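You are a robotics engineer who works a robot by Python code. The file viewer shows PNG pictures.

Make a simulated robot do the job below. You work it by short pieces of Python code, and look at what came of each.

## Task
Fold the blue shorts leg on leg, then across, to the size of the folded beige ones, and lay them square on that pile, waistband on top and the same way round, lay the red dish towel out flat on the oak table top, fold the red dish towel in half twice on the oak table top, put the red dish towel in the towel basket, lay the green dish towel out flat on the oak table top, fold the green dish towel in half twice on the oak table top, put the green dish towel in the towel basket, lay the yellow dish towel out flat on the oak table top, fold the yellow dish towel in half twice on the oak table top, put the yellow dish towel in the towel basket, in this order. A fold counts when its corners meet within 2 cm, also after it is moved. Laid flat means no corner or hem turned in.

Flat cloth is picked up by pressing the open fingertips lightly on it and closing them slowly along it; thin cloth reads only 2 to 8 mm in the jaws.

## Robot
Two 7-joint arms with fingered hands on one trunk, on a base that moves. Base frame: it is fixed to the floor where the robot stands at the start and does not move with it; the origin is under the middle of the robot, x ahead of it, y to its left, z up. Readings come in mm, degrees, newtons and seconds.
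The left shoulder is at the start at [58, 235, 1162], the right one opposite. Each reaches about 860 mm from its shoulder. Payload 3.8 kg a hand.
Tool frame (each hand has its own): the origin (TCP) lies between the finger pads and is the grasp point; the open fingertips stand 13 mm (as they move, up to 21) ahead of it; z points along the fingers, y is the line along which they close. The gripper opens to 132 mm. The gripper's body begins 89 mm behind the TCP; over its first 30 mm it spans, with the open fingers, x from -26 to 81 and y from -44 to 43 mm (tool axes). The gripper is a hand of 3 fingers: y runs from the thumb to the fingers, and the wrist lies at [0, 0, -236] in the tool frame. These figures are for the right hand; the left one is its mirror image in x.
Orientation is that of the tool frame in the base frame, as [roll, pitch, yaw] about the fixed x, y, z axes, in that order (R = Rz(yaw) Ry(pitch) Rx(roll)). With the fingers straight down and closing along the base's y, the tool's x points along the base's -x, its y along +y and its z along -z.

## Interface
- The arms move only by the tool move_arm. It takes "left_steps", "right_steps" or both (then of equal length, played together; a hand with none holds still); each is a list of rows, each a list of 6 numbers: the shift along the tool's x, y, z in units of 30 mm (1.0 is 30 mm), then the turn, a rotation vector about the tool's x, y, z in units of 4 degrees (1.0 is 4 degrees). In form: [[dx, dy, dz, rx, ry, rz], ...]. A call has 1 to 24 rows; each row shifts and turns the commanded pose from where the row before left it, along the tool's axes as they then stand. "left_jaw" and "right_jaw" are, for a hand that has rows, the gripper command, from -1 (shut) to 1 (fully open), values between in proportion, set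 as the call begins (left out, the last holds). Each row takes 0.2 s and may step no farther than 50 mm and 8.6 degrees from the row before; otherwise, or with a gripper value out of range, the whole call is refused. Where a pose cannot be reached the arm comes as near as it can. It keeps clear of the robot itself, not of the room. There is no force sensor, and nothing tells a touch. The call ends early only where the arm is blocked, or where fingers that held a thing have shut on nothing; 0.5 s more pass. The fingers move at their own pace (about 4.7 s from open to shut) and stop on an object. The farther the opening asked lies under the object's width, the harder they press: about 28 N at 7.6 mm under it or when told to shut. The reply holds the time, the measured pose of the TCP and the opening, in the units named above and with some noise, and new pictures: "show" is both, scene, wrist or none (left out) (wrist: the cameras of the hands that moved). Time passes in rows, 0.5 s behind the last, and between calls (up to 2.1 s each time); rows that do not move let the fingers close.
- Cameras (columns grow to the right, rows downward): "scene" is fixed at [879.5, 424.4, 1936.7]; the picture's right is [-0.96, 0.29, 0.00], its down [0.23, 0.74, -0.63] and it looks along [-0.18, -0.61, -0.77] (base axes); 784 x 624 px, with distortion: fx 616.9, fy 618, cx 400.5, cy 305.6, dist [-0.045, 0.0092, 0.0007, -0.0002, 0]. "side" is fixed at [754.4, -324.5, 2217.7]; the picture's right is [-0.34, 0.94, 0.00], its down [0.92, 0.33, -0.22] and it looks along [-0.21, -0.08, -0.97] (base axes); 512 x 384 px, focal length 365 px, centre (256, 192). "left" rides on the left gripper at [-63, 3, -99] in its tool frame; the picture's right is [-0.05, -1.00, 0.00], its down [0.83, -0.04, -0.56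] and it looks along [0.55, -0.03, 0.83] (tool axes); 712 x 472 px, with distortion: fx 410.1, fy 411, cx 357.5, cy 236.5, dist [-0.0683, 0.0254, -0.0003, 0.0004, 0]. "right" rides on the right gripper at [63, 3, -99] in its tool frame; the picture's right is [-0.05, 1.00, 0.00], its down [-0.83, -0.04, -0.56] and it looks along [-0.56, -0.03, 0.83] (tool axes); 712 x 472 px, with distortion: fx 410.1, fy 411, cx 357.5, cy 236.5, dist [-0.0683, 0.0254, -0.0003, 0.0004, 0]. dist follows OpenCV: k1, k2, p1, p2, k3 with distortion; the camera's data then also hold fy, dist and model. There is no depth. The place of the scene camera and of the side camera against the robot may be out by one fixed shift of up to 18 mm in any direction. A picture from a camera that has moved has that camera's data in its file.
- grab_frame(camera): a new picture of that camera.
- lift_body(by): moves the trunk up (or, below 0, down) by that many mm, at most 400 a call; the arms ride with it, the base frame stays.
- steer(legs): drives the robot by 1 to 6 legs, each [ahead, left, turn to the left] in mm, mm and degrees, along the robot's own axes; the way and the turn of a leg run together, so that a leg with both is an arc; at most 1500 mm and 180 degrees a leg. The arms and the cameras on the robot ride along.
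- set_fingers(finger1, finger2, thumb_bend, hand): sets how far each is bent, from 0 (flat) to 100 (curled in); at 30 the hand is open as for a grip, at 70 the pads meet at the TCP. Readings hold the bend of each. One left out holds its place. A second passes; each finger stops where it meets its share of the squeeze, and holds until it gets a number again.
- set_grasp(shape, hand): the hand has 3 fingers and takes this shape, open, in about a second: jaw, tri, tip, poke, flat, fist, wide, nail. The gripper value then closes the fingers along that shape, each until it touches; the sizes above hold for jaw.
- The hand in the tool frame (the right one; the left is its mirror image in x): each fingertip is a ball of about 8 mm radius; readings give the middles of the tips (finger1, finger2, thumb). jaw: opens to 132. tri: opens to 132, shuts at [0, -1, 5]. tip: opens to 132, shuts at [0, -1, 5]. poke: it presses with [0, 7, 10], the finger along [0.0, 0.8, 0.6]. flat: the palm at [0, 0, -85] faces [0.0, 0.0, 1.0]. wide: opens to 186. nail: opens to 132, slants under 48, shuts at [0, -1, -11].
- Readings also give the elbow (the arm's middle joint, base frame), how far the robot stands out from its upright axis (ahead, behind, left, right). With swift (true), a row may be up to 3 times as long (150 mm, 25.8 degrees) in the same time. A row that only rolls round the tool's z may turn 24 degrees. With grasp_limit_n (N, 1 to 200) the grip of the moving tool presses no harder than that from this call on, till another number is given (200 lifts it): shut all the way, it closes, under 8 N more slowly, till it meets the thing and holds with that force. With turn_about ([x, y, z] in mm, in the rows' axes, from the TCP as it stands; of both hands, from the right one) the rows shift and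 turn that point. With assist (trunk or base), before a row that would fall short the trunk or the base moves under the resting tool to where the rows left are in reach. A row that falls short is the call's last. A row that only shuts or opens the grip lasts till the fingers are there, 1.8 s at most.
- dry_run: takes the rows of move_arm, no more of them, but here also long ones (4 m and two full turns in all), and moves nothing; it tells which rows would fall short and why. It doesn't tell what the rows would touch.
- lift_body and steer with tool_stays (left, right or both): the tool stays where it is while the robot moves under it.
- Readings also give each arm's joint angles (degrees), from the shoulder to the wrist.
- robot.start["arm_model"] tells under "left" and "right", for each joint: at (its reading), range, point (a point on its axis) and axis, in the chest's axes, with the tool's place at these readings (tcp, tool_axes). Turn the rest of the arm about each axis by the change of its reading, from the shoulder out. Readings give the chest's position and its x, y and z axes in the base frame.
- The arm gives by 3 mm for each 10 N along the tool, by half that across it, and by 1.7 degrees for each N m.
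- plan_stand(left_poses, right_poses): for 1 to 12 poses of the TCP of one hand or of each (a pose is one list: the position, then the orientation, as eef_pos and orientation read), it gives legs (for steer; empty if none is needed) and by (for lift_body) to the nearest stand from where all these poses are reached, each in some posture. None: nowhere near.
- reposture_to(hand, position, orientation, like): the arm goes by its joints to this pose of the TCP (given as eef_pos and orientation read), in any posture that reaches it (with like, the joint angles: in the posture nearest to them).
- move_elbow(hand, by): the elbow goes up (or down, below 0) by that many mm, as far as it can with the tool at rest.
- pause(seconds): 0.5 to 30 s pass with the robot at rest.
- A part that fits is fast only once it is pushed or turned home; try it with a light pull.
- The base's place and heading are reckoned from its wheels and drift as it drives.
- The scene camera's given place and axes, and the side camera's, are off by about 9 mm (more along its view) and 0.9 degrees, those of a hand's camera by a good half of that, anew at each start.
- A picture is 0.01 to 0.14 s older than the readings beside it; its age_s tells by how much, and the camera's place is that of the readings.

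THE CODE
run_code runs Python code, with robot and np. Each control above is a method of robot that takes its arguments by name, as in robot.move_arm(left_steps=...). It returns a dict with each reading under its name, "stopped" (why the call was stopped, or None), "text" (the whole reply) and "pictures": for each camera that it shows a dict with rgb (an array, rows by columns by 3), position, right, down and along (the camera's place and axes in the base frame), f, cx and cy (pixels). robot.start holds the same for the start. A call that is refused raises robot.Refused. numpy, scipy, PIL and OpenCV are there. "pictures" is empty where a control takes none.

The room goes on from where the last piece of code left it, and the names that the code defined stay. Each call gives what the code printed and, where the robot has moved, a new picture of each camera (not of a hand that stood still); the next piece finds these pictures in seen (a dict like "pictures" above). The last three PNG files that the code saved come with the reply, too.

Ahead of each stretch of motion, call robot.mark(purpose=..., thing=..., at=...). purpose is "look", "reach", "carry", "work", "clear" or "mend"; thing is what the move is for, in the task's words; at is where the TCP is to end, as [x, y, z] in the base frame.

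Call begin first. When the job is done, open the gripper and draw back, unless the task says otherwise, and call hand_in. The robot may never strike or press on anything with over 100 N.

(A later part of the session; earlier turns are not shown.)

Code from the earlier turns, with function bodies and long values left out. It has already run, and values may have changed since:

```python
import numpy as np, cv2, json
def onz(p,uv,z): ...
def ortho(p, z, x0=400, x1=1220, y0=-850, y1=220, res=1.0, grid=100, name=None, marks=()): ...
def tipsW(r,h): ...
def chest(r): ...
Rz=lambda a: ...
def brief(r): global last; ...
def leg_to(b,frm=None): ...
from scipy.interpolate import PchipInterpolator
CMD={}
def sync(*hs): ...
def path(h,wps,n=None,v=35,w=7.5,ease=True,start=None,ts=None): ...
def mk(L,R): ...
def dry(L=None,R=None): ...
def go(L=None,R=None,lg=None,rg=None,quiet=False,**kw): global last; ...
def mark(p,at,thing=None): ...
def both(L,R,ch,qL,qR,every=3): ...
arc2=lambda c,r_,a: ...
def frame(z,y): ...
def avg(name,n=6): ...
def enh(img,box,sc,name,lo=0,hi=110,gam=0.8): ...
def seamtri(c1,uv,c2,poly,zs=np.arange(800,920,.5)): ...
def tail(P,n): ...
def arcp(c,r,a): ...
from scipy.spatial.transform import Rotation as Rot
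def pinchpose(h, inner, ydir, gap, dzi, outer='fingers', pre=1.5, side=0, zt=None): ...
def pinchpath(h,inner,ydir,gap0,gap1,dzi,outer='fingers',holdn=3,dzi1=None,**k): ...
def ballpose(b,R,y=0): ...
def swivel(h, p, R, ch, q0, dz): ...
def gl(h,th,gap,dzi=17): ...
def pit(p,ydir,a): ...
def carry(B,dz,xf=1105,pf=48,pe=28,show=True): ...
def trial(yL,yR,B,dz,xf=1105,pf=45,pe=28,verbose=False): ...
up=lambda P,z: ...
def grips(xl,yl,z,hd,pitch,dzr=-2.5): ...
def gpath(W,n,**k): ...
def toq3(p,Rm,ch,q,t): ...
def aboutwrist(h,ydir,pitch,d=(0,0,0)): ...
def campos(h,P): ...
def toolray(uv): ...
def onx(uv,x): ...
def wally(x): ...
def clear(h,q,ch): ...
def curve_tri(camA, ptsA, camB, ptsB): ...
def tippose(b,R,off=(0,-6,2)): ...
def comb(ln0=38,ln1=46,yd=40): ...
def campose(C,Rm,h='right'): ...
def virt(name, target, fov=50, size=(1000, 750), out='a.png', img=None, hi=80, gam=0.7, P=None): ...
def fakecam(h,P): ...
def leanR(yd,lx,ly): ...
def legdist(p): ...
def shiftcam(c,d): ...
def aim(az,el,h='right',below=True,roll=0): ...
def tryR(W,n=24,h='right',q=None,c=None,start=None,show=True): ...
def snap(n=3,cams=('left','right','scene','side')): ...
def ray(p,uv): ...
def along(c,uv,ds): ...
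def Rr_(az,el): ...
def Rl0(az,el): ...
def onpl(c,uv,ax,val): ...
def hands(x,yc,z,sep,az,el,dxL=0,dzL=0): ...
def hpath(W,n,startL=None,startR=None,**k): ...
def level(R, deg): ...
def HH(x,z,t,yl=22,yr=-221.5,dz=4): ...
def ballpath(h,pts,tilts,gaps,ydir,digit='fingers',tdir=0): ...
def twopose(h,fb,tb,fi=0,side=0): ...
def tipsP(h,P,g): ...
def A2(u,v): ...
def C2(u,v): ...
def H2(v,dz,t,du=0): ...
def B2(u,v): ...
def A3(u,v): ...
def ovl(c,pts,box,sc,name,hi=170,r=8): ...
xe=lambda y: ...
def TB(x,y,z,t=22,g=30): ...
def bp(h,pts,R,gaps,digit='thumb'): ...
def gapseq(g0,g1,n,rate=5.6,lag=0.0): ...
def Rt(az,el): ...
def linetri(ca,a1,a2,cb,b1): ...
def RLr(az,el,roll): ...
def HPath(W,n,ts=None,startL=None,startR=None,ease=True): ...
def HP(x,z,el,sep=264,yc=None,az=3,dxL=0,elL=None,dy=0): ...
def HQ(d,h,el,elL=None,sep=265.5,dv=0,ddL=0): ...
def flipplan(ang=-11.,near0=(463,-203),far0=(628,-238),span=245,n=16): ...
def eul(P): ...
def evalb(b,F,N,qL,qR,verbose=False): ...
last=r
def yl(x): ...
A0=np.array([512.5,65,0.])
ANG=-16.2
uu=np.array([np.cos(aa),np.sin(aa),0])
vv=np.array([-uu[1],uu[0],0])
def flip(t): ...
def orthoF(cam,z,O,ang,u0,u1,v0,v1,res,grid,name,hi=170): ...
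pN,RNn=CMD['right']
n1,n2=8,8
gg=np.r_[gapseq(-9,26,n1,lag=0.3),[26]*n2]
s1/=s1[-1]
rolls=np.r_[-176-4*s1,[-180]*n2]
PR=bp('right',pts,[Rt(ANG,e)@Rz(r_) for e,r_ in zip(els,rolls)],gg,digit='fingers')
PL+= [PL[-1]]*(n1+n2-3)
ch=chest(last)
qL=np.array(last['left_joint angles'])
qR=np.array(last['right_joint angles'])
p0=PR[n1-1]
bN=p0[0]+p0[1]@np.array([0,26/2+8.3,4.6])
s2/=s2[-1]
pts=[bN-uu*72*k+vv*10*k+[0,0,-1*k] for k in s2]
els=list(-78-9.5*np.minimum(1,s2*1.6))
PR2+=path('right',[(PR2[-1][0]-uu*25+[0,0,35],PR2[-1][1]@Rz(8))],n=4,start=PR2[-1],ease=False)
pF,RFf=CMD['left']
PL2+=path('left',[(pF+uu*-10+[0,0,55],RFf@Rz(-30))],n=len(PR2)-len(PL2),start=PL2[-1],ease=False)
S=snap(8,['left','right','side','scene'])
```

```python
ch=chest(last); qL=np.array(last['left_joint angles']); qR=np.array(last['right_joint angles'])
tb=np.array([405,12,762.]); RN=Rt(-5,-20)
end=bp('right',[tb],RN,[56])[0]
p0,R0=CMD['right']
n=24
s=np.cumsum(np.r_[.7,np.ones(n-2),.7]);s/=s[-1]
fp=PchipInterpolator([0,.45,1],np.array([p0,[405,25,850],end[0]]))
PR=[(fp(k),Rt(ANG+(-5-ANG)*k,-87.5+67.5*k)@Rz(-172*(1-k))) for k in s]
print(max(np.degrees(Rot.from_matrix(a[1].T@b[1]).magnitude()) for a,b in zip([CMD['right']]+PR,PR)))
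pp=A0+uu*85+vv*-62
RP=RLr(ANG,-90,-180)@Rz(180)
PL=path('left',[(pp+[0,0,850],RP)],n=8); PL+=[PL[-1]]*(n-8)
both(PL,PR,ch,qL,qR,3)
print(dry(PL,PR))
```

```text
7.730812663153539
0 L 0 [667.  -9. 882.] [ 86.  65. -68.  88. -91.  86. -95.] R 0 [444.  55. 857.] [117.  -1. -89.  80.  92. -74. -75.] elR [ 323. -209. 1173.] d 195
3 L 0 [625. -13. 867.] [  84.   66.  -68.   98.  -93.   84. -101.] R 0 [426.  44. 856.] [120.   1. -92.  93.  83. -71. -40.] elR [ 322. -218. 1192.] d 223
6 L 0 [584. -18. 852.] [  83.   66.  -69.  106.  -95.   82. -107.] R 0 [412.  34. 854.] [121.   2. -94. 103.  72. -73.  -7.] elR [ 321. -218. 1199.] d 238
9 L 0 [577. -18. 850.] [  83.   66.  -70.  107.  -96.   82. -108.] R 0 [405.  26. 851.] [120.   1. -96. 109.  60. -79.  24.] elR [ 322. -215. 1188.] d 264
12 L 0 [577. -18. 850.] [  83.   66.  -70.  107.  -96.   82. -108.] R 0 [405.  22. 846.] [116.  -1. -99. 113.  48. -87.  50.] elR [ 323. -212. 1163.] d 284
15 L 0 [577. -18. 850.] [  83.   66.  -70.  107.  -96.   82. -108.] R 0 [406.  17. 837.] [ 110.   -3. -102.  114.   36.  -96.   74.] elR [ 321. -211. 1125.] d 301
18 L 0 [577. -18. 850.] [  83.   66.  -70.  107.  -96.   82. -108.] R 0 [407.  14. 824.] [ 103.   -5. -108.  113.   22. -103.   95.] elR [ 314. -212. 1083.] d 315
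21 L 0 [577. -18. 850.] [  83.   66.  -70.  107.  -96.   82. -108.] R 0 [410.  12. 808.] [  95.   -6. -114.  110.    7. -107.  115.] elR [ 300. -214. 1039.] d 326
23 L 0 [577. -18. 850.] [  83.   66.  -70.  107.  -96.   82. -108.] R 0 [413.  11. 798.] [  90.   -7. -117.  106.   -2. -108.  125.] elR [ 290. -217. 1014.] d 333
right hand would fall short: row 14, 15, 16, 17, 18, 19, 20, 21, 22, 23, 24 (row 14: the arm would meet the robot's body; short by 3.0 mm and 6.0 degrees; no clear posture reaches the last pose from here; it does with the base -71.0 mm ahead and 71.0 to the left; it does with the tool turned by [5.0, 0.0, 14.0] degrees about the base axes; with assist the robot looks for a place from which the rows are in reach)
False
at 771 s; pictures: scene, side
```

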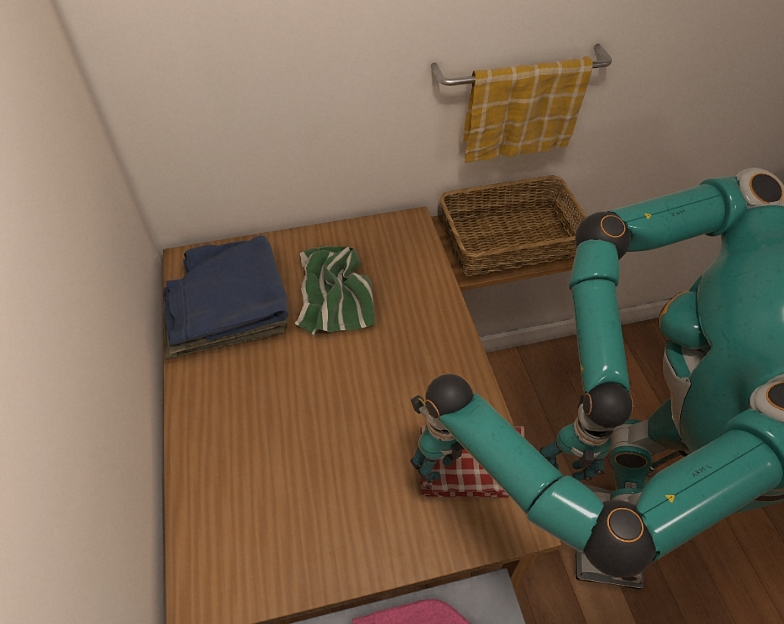

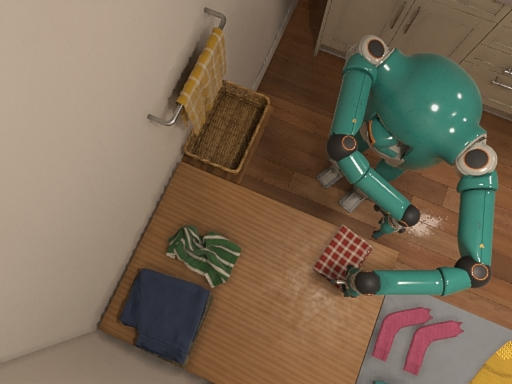

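```python
def toCur(b,P):
    b0=np.array(last['robot x, y, heading']); Rb=Rz(b0[2]-b[2])
    return [(np.array([b0[0],b0[1],0])+Rb@(np.array(p)-np.array([b[0],b[1],0])),Rb@R) for p,R in P]
def dryq(L=None,R=None):
    r=robot.dry_run(**mk(L,R)); return r['text'][:260]
for b in [(10,125,-29),(-30,40,-25),(-40,30,-15),(-10,80,-20),(-50,-20,-10)]:
    e2=toCur(b,[end,bp('right',[[470,12,745]],RN,[60])[0],bp('right',[[470,12,790]],RN,[60])[0]])
    n=20; s=np.linspace(0,1,n+1)[1:]
    R1=e2[0][1]; azr=-5+(last['robot x, y, heading'][2]-b[2])
    fp=PchipInterpolator([0,.45,1],np.array([p0,(p0+e2[0][0])/2+[0,0,20],e2[0][0]]))
    P=[(fp(k),Rt(ANG+(azr-ANG)*k,-87.5+67.5*k)@Rz(-172*(1-k))) for k in s]+e2[1:]
    print(b,dryq(None,P))
```

```text
(10, 125, -29) every row is in reach
right fingertips at the last pose, as now bent (base frame): [[540.0, -84.0, 845.0], [538.0, -108.0, 845.0], [523.0, -95.0, 805.0]]
(-30, 40, -25) every row is in reach
right fingertips at the last pose, as now bent (base frame): [[578.0, -36.0, 845.0], [574.0, -59.0, 845.0], [560.0, -45.0, 805.0]]
(-40, 30, -15) every row is in reach
right fingertips at the last pose, as now bent (base frame): [[572.0, -118.0, 845.0], [564.0, -140.0, 845.0], [553.0, -124.0, 805.0]]
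(-10, 80, -20) every row is in reach
right fingertips at the last pose, as now bent (base frame): [[545.0, -117.0, 845.0], [539.0, -140.0, 845.0], [526.0, -125.0, 805.0]]
(-50, -20, -10) every row is in reach
right fingertips at the last pose, as now bent (base frame): [[584.0, -118.0, 845.0], [574.0, -140.0, 845.0], [565.0, -122.0, 805.0]]
at 771 s; pictures: scene, side
```

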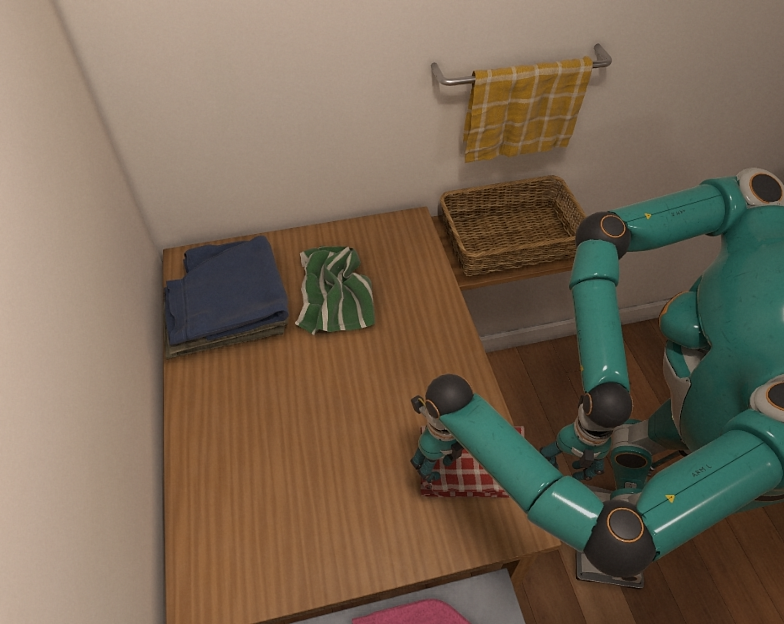

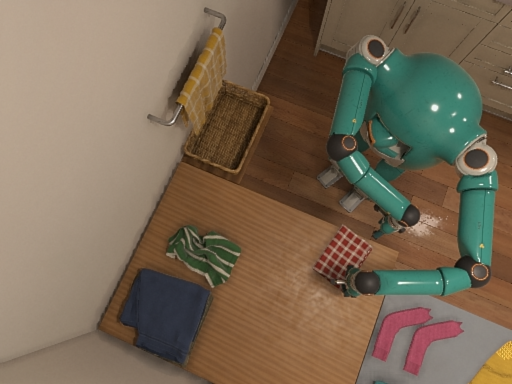

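```python
mark('reach',[413,11,798])
r=robot.steer(legs=[leg_to((-35,32,-29))]); last=r; sync(); brief(r)
p0,R0=CMD['right']
n=24
s=np.cumsum(np.r_[.7,np.ones(n-2),.7]);s/=s[-1]
fp=PchipInterpolator([0,.5,1],np.array([p0,(p0+end[0])/2+[0,0,10],end[0]]))
PR=[(fp(k),Rt(ANG+(-5-ANG)*k,-87.5+67.5*k)@Rz(-172*(1-k))) for k in s]
PL=path('left',[(pp+[0,0,850],RP)],n=8); PL+=[PL[-1]]*(n-8)
if dry(PL,PR):
    go(PL,PR,lg=36,rg=56)
    S=snap(4,['left','right','side','scene'])
    enh(S['right']['rgb'],(250,0,600,300),3,'a.png',0,170,0.8)
    orthoF(S['left'],808,A0,ANG,-30,230,-170,30,0.25,20,'b.png',150)
    ovl(S['scene'],list(tipsW(last,'left'))+list(tipsW(last,'right')),(400,380,600,520),5,'c.png')
```

```text
t 772.4 stopped None base [-34.5, 29.5, -28.5] chest [-21.8, 21.3, 1146.5] trunk [-442.0, 40.0]
  left [579.5, 10.4, 884.7] [179.9, 0.2, 106.4] gap 14.8 q [ 86.  65. -68.  87. -91.  86. -94.] el [ 447.  278. 1143.]
  right [352.4, 73.6, 857.5] [-177.5, 0.3, -113.7] gap 26.9 q [116.  -2. -88.  76.  94. -75. -83.] el [ 230. -190. 1167.]
every row is in reach
t 777.7 stopped None base [-34.8, 29.5, -28.5] chest [-21.3, 21.2, 1146.7] trunk [-442.0, 40.0]
  left [576.6, -18.6, 849.3] [180.0, 0.1, 73.9] gap 34.3 q [  85.   59.  -69.   83.  -94.   83. -126.] el [ 450.  251. 1123.]
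  right [413.3, 11.4, 797.3] [110.2, -0.2, 84.9] gap 55.8 q [  86.    0. -107.   95.   -7.  -91.  114.] el [ 190. -241. 1004.]
  err left [-0.2 -0.3 -0.7] [-0.1  0.   0.1] gap 34.3 tipz [843.6 844.  845.2]
  err right [ 0.2  0.1 -0.4] [ 0.2  0.2 -0.1] gap 55.8 tipz [829.3 829.2 761.2]
at 778 s; pictures: scene, right, left, side, a.png, b.png, c.png
```

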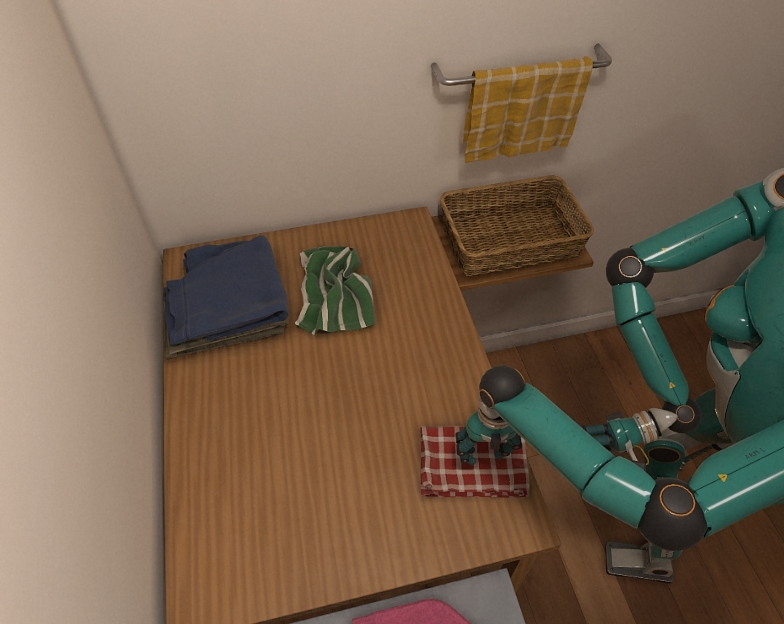

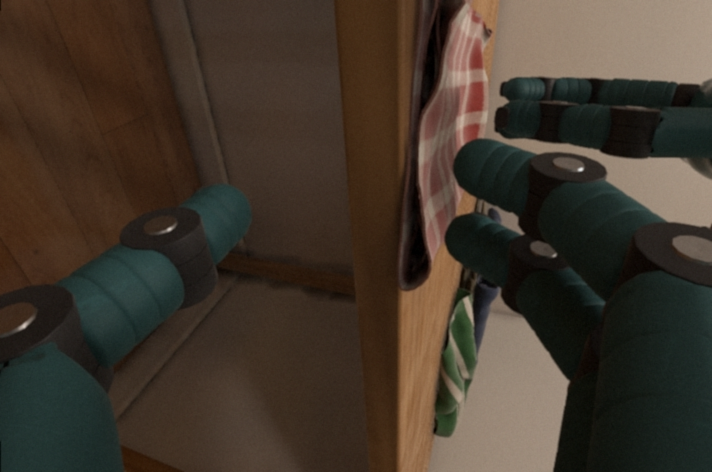

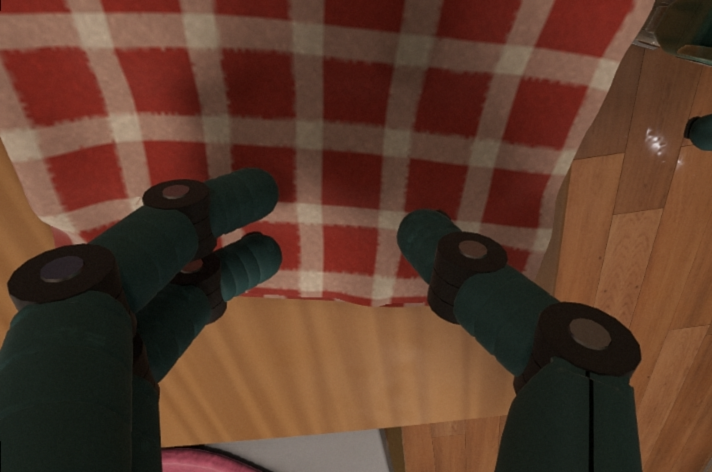

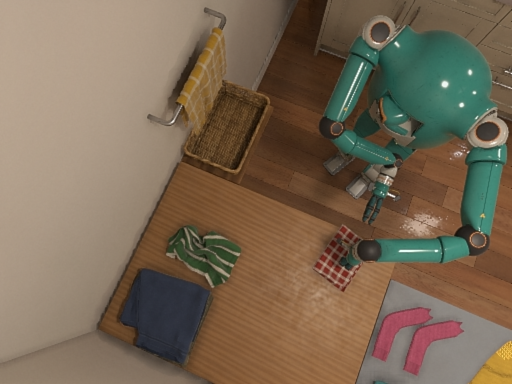

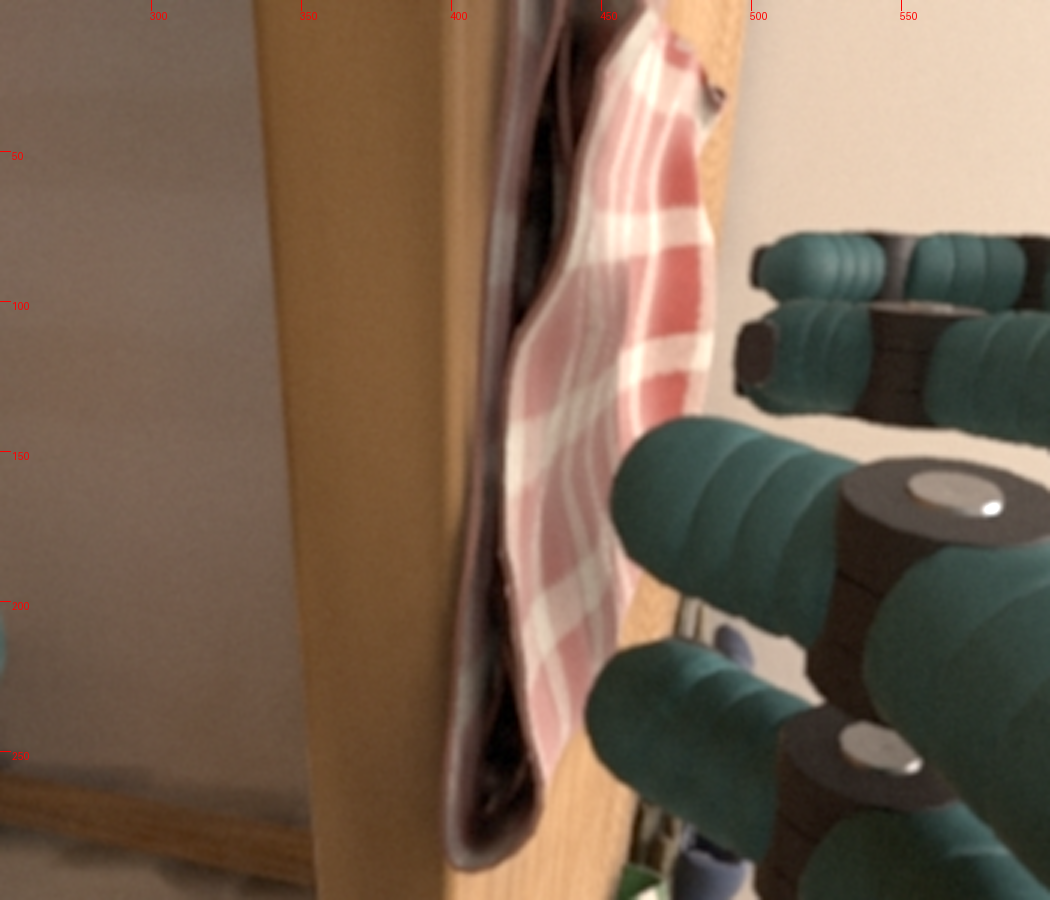

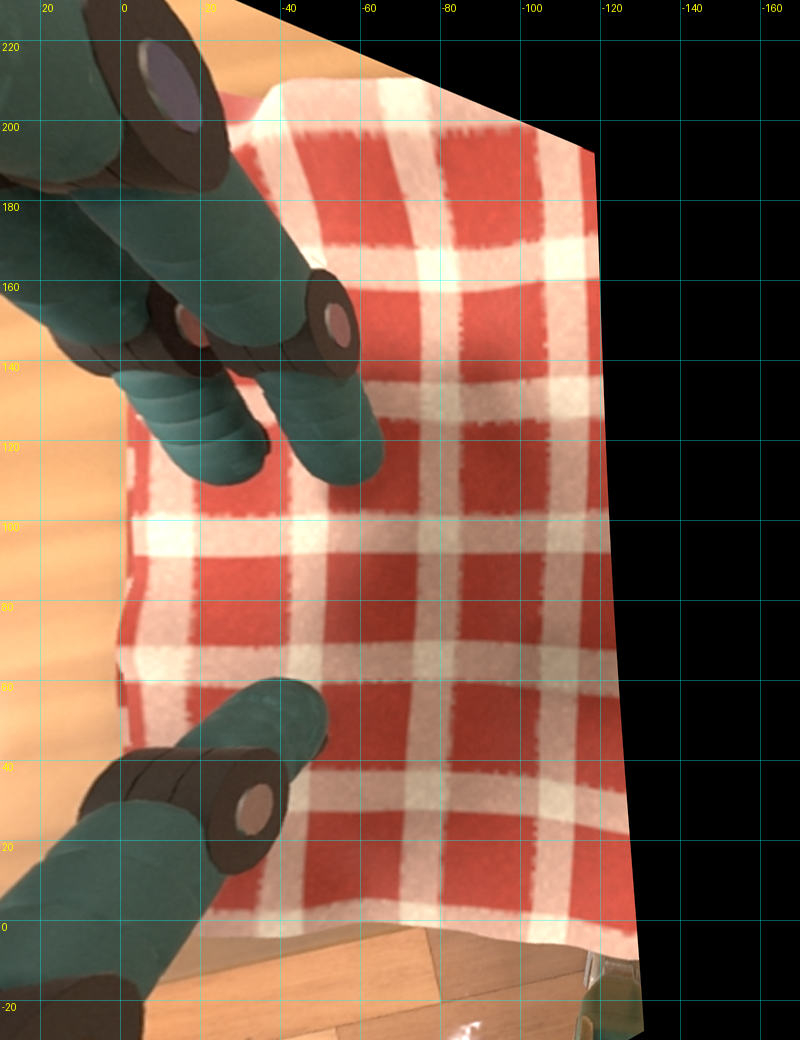

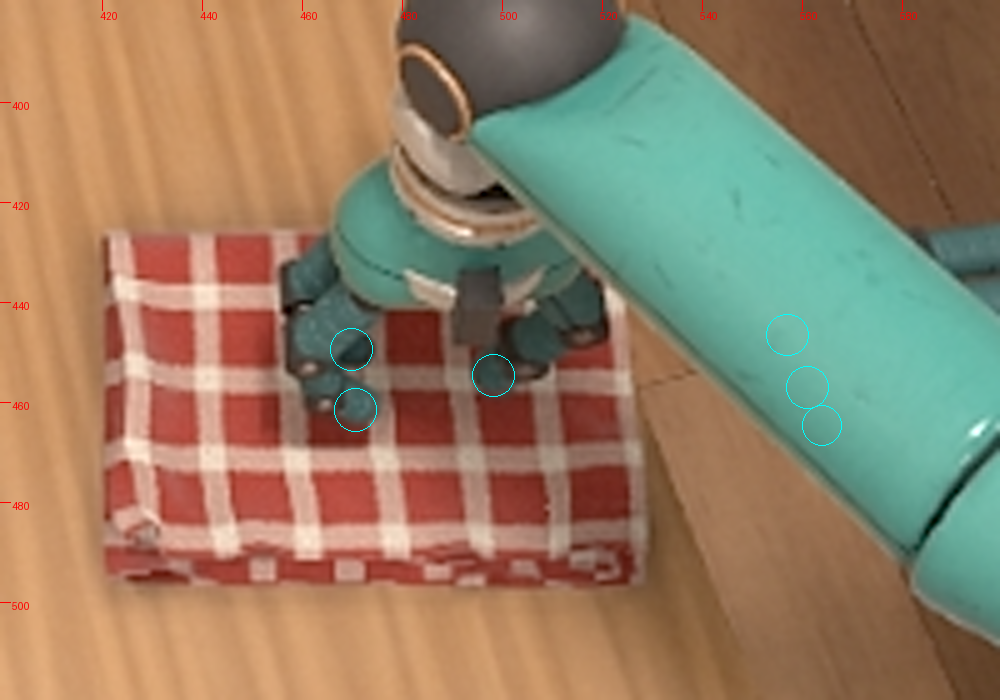

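```python
def UV(u_,v_,z): return A0+uu*u_+vv*v_+[0,0,z]
def Rpat(t): return Rot.from_rotvec(vv*np.radians(t)).as_matrix()@RP   # t>0: far digits lower
g=34.3
print(tipsP('left',(np.zeros(3),Rpat(12)),g).round())
fpts=[UV(125,-55,842),UV(150,-42,834),UV(168,-33,826),UV(178,-27,822),UV(187,-22,819),UV(194,-19,816),UV(195,-19,812.5),UV(195,-19,811.5),UV(195,-19,811.5),UV(195,-19,817),UV(190,-19,832)]
PL=bp('left',fpts,[Rpat(t) for t in [4,9]+[12]*9],[g]*11,digit='fingers')
tp=[UV(105,-18,845),UV(65,-17,842),UV(34,-16,832),UV(24,-15,824),UV(18,-13.5,818),UV(15,-13,814),UV(15,-13,812),UV(15,-13,811.5),UV(15,-13,811.5),UV(15,-13,817),UV(22,-20,832),UV(40,-40,842)]
PL+=bp('left',tp,[Rpat(t) for t in [8,3,-2]+[-3]*7+[-2,0]],[g]*12,digit='thumb')
p,R=CMD['right']
PR=path('right',[(p+[0,22,0],R)],n=6); PR+=[PR[-1]]*(len(PL)-6)
mark('work',list(PL[6][0].round()))
if dry(PL,PR):
    go(PL,PR)
    S=snap(4,['left','right','side','scene'])
    enh(S['right']['rgb'],(370,0,530,200),5,'a.png',0,170,0.8)
    enh(S['scene']['rgb'],(410,410,545,510),7,'b.png',0,170,0.8)
```

```text
[[ 19. -18. -10.]
 [ 26.   5. -10.]
 [-25.   7.   1.]]
left hand would fall short: row 5, 6 (row 5: the arm is stretched; short by 6.0 mm and 0.0 degrees; another posture of the arm reaches the last pose; with assist the robot looks for a place from which the rows are in reach)
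at 778 s; pictures: scene, side
```

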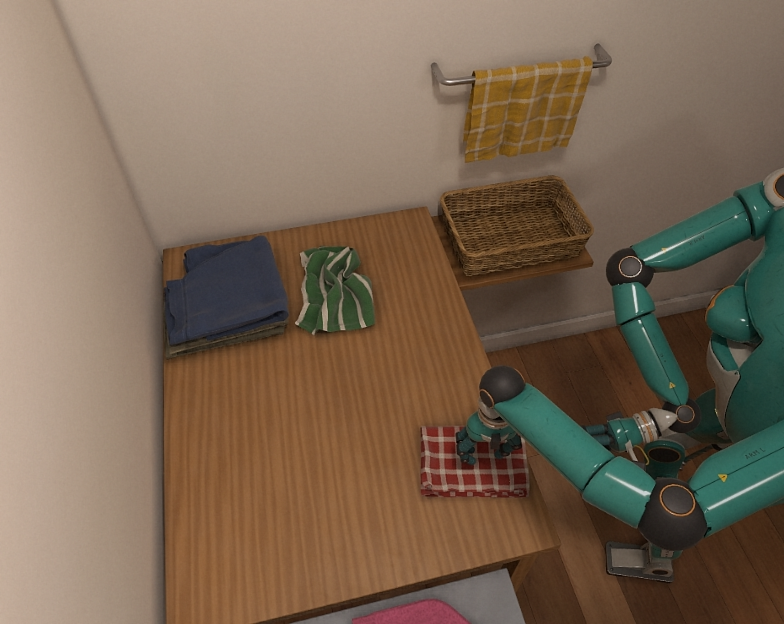

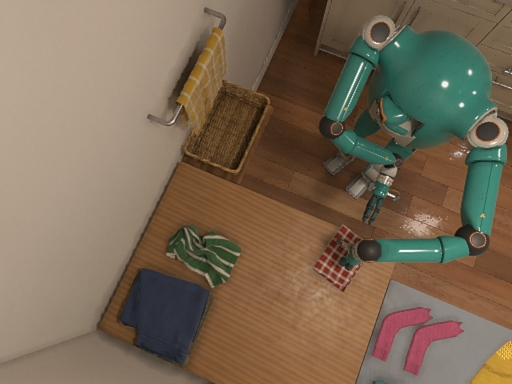

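```python
fpts=[UV(90,-54,843),UV(128,-42,838),UV(158,-31,829),UV(172,-24,823),UV(183,-18,819.5),UV(192,-13,816.5),UV(195,-11,813),UV(195,-11,811.5),UV(195,-11,811.5),UV(195,-11,817),UV(186,-12,834),UV(145,-14,844)]
PL=bp('left',fpts,[Rpat(t) for t in [-3,-7]+[-11]*10],[g]*12,digit='thumb')
tp=[UV(100,-16,845),UV(60,-17,841),UV(34,-16,831),UV(24,-15,823),UV(18,-13.5,817.5),UV(15,-13,813.5),UV(15,-13,811.5),UV(15,-13,811.5),UV(15,-13,811.5),UV(15,-13,817),UV(22,-20,832),UV(40,-40,842)]
PL+=bp('left',tp,[Rpat(t) for t in [-9,-6,-4]+[-3]*7+[-2,0]],[g]*12,digit='thumb')
PR=path('right',[(p+[0,22,0],R)],n=6); PR+=[PR[-1]]*(len(PL)-6)
if dry(PL,PR):
    go(PL[:9],PR[:9]); go(PL[9:21],PR[9:21]); Sp=snap(2,['right']); go(PL[21:],None)
    S=snap(4,['left','right','side','scene'])
    enh(S['right']['rgb'],(370,0,530,200),5,'a.png',0,170,0.8)
    enh(S['scene']['rgb'],(410,410,545,510),7,'b.png',0,170,0.8)
    enh(Sp['right']['rgb'],(370,0,530,200),5,'c.png',0,170,0.8)
```

```text
every row is in reach
t 780.5 stopped None base [-34.8, 29.5, -28.5] chest [-21.9, 21.3, 1146.7] trunk [-442.0, 40.0]
  left [719.7, -7.4, 823.5] [169.3, 0.2, 73.5] gap 35.5 q [  87.   48.  -69.   47.  -98.   72. -150.] el [ 450.  193. 1103.]
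  right [413.5, 34.2, 797.3] [110.1, 0.0, 85.1] gap 55.8 q [  85.   -4. -106.   91.   -7.  -91.  113.] el [ 189. -221.  999.]
  err left [-0.1 -0.7  2.6] [-0.1  0.3 -0.3] gap 35.5 tipz [822.7 823.1 814.4]
  err right [ 0.4  0.9 -0.4] [0.  0.1 0.1] gap 55.8 tipz [829.3 829.3 761.2]
t 783.2 stopped None base [-34.8, 29.5, -28.5] chest [-21.6, 21.3, 1146.7] trunk [-442.0, 40.0]
  left [547.5, 41.0, 818.3] [176.8, 0.0, 73.9] gap 35.1 q [  78.   70.  -70.   99.  -99.   76. -120.] el [ 434.  318. 1121.]
  right [413.8, 33.4, 797.6] [110.1, 0.0, 85.0] gap 55.8 q [  85.   -4. -106.   91.   -7.  -91.  113.] el [ 189. -221.  999.]
  err left [ 0.  -0.3  0.9] [-0.1 -0.2  0.1] gap 35.1 tipz [814.  814.7 812.7]
  err right [ 0.7  0.1 -0.1] [ 0.   0.1 -0. ] gap 55.8 tipz [829.6 829.6 761.5]
t 784.3 stopped None base [-34.8, 29.4, -28.5] chest [-21.3, 21.2, 1146.7] trunk [-442.0, 40.0]
  left [564.4, 7.9, 846.2] [-179.8, 0.0, 73.8] gap 34.7 q [  83.   64.  -68.   89.  -94.   82. -124.] el [ 445.  279. 1125.]
  right [414.1, 33.3, 797.8] [110.1, 0.0, 85.0] gap 55.8 q [  85.   -4. -106.   91.   -7.  -91.  113.] el [ 189. -221.  999.]
  err left [ 0.2 -0.4 -0.4] [ 0.1  0.2 -0. ] gap 34.7 tipz [840.4 839.9 842.2]
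at 784 s; pictures: scene, right, left, side, a.png, b.png, c.png
```

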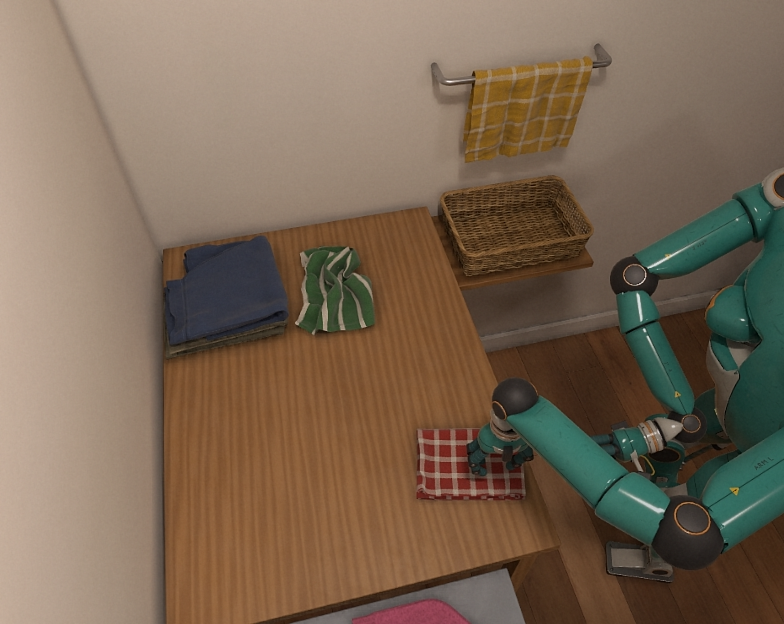

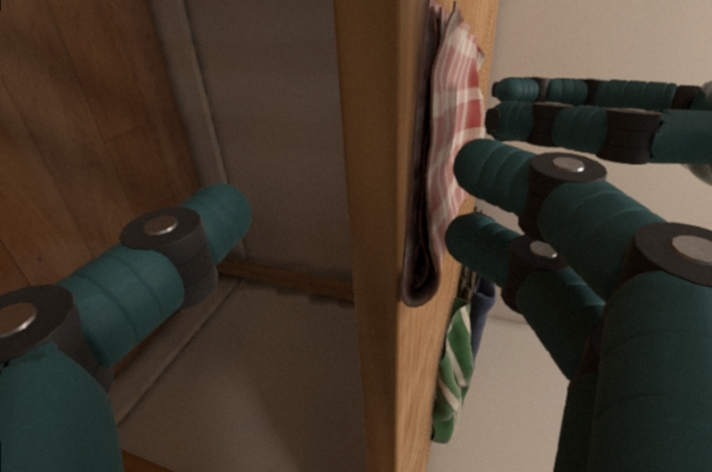

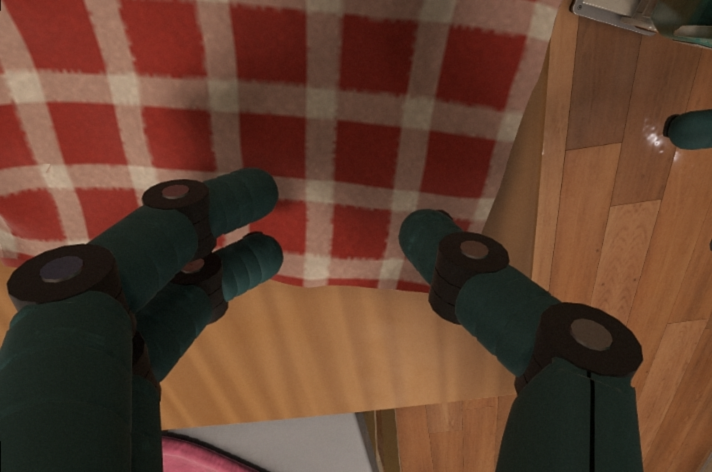

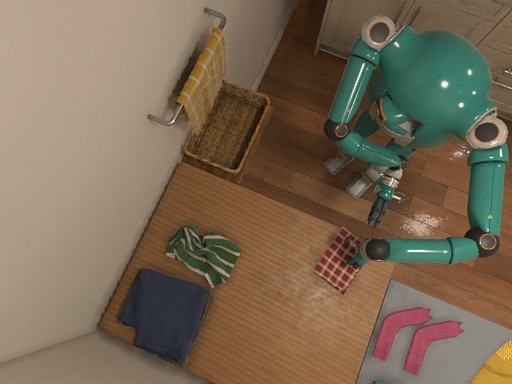

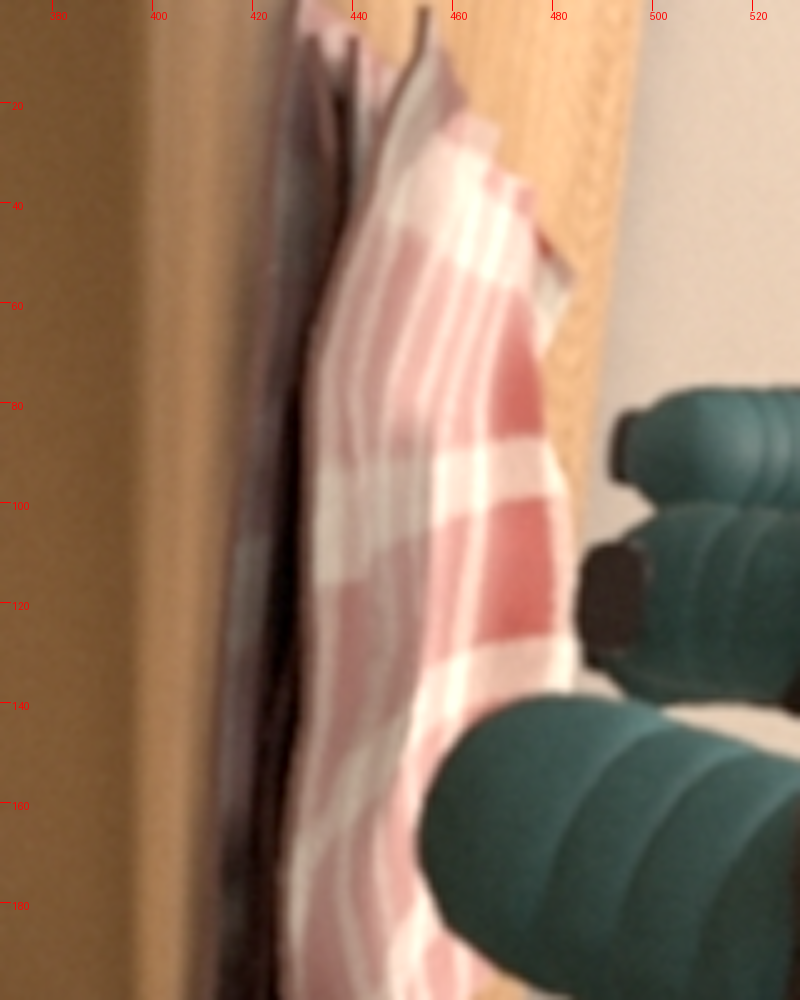

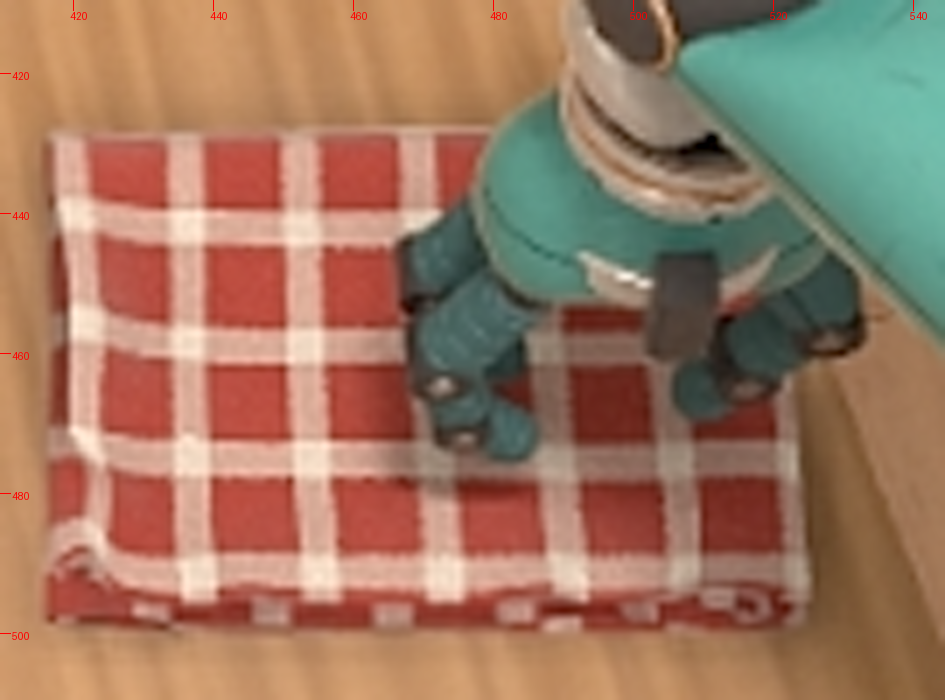

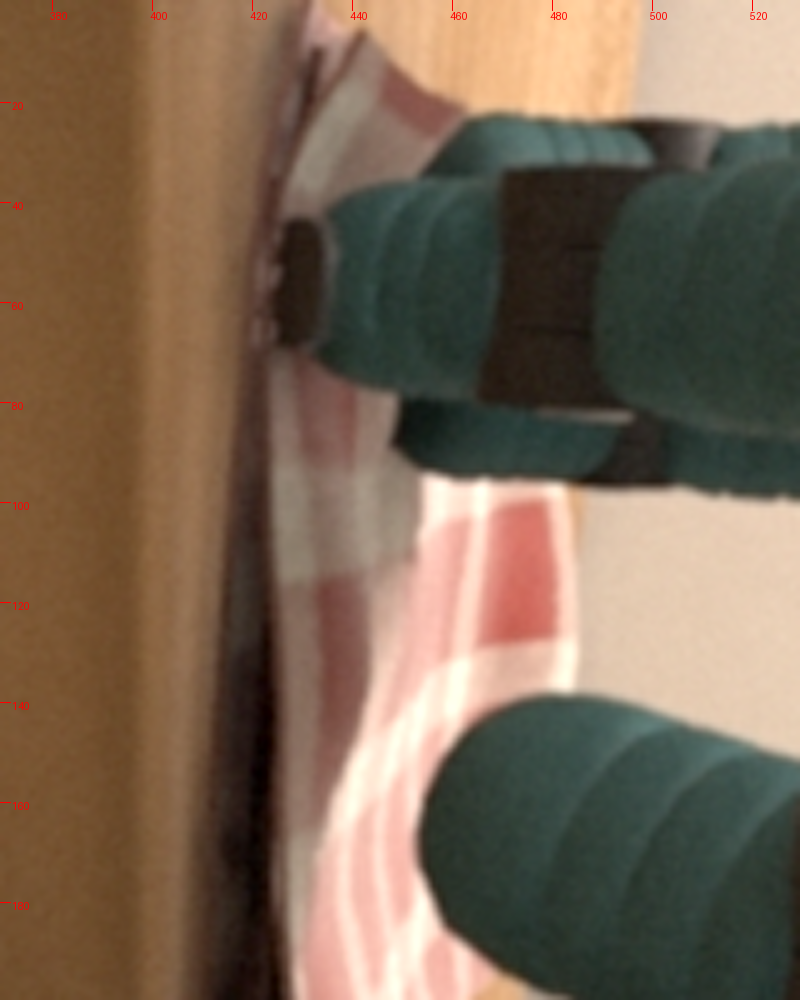

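```python
cS=S['scene']
A1=onz(cS,(524,498.5),801.5); E1=onz(cS,(416.5,498),804); G1=onz(cS,(416,428.5),810); print(A1,E1,G1, A1[0]-xe(A1[1]))
print(onz(S['side'],(343.5,227.5),808),onz(S['left'],(555,5),808),onz(S['left'],(490,222),812),onz(S['left'],(549,60),802.5),onz(S['left'],(533,270),802.5))
ortho(S['side'],805,440,760,-160,120,0.4,20,'a.png')
```

```text
[523.7  67.4 801.5] [717.7  10.  804. ] [ 676.6 -125.3  810. ] 35.74254469916991
[480.4 -61.  808. ] [486.6 -35.4 808. ] [511.4  34.9 812. ] [486.  -18.2 802.5] [491.1  71.7 802.5]
at 784 s; pictures: a.png
```

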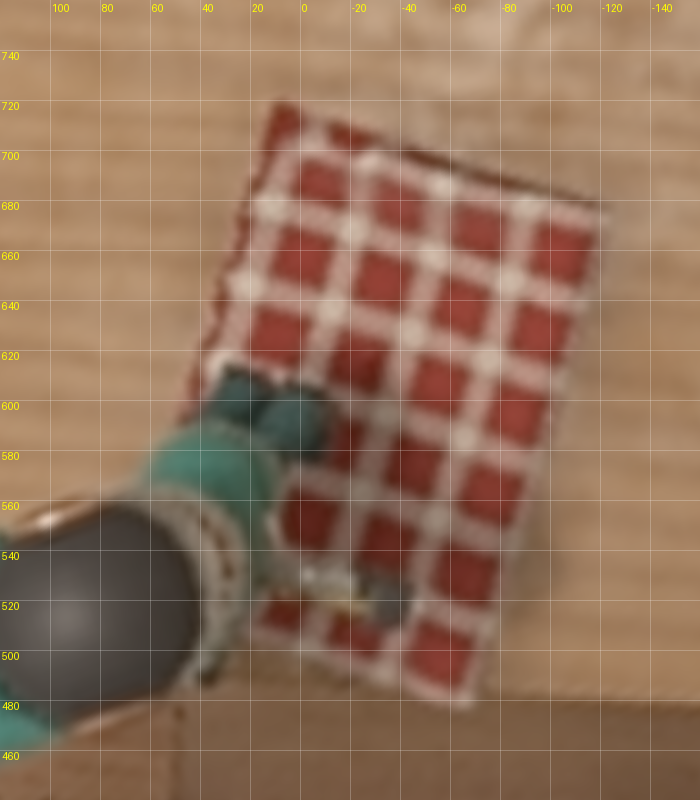

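```python
mark('reach',[521,-8,816])
P0=np.array([575,-20,816.0]); P1=np.array([521,-8,816.0])
Rq=RLr(-16.5,-90,-180)@Rz(180)
PL=[(np.array([568,-2,842.]),Rq),(np.array([573,-15,832.]),Rq),(P0+[0,0,7],Rq),(P0+[0,0,2],Rq),(P0,Rq),(P0,Rq)]
s=np.cumsum(np.r_[.5,np.ones(6),.5]);s/=s[-1]
PL+=[(P0+(P1-P0)*k,Rq@Rz(-15*k)) for k in s]
p,R=CMD['right']
PR=path('right',[(p+[-3,-26,-8],R)],n=8); PR+=[PR[-1]]*(len(PL)-8)
if dry(PL,PR):
    go(PL,PR)
    S=snap(4,['left','right','side','scene'])
    enh(S['right']['rgb'],(250,0,560,350),3,'a.png',0,170,0.8)
    ortho(S['side'],805,420,720,-160,120,0.4,20,'b.png')
```

```text
every row is in reach
t 787.5 stopped None base [-34.8, 29.5, -28.5] chest [-21.5, 21.3, 1146.7] trunk [-442.0, 40.0]
  left [522.4, -9.5, 818.1] [179.6, 0.2, 88.5] gap 36.3 q [  81.   62.  -71.   96.  -98.   79. -101.] el [ 445.  275. 1111.]
  right [411.1, 7.8, 789.3] [110.1, 0.0, 85.0] gap 55.8 q [  85.    0. -107.   94.   -8.  -91.  115.] el [ 188. -243. 1000.]
  err left [ 1.4 -1.5  2.1] [-0.2 -0.4  0. ] gap 36.3 tipz [813.5 814.  814.4]
  err right [ 1.   0.5 -0.4] [ 0.   0.1 -0. ] gap 55.8 tipz [821.3 821.3 753.2]
at 789 s; pictures: scene, right, left, side, a.png, b.png
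```

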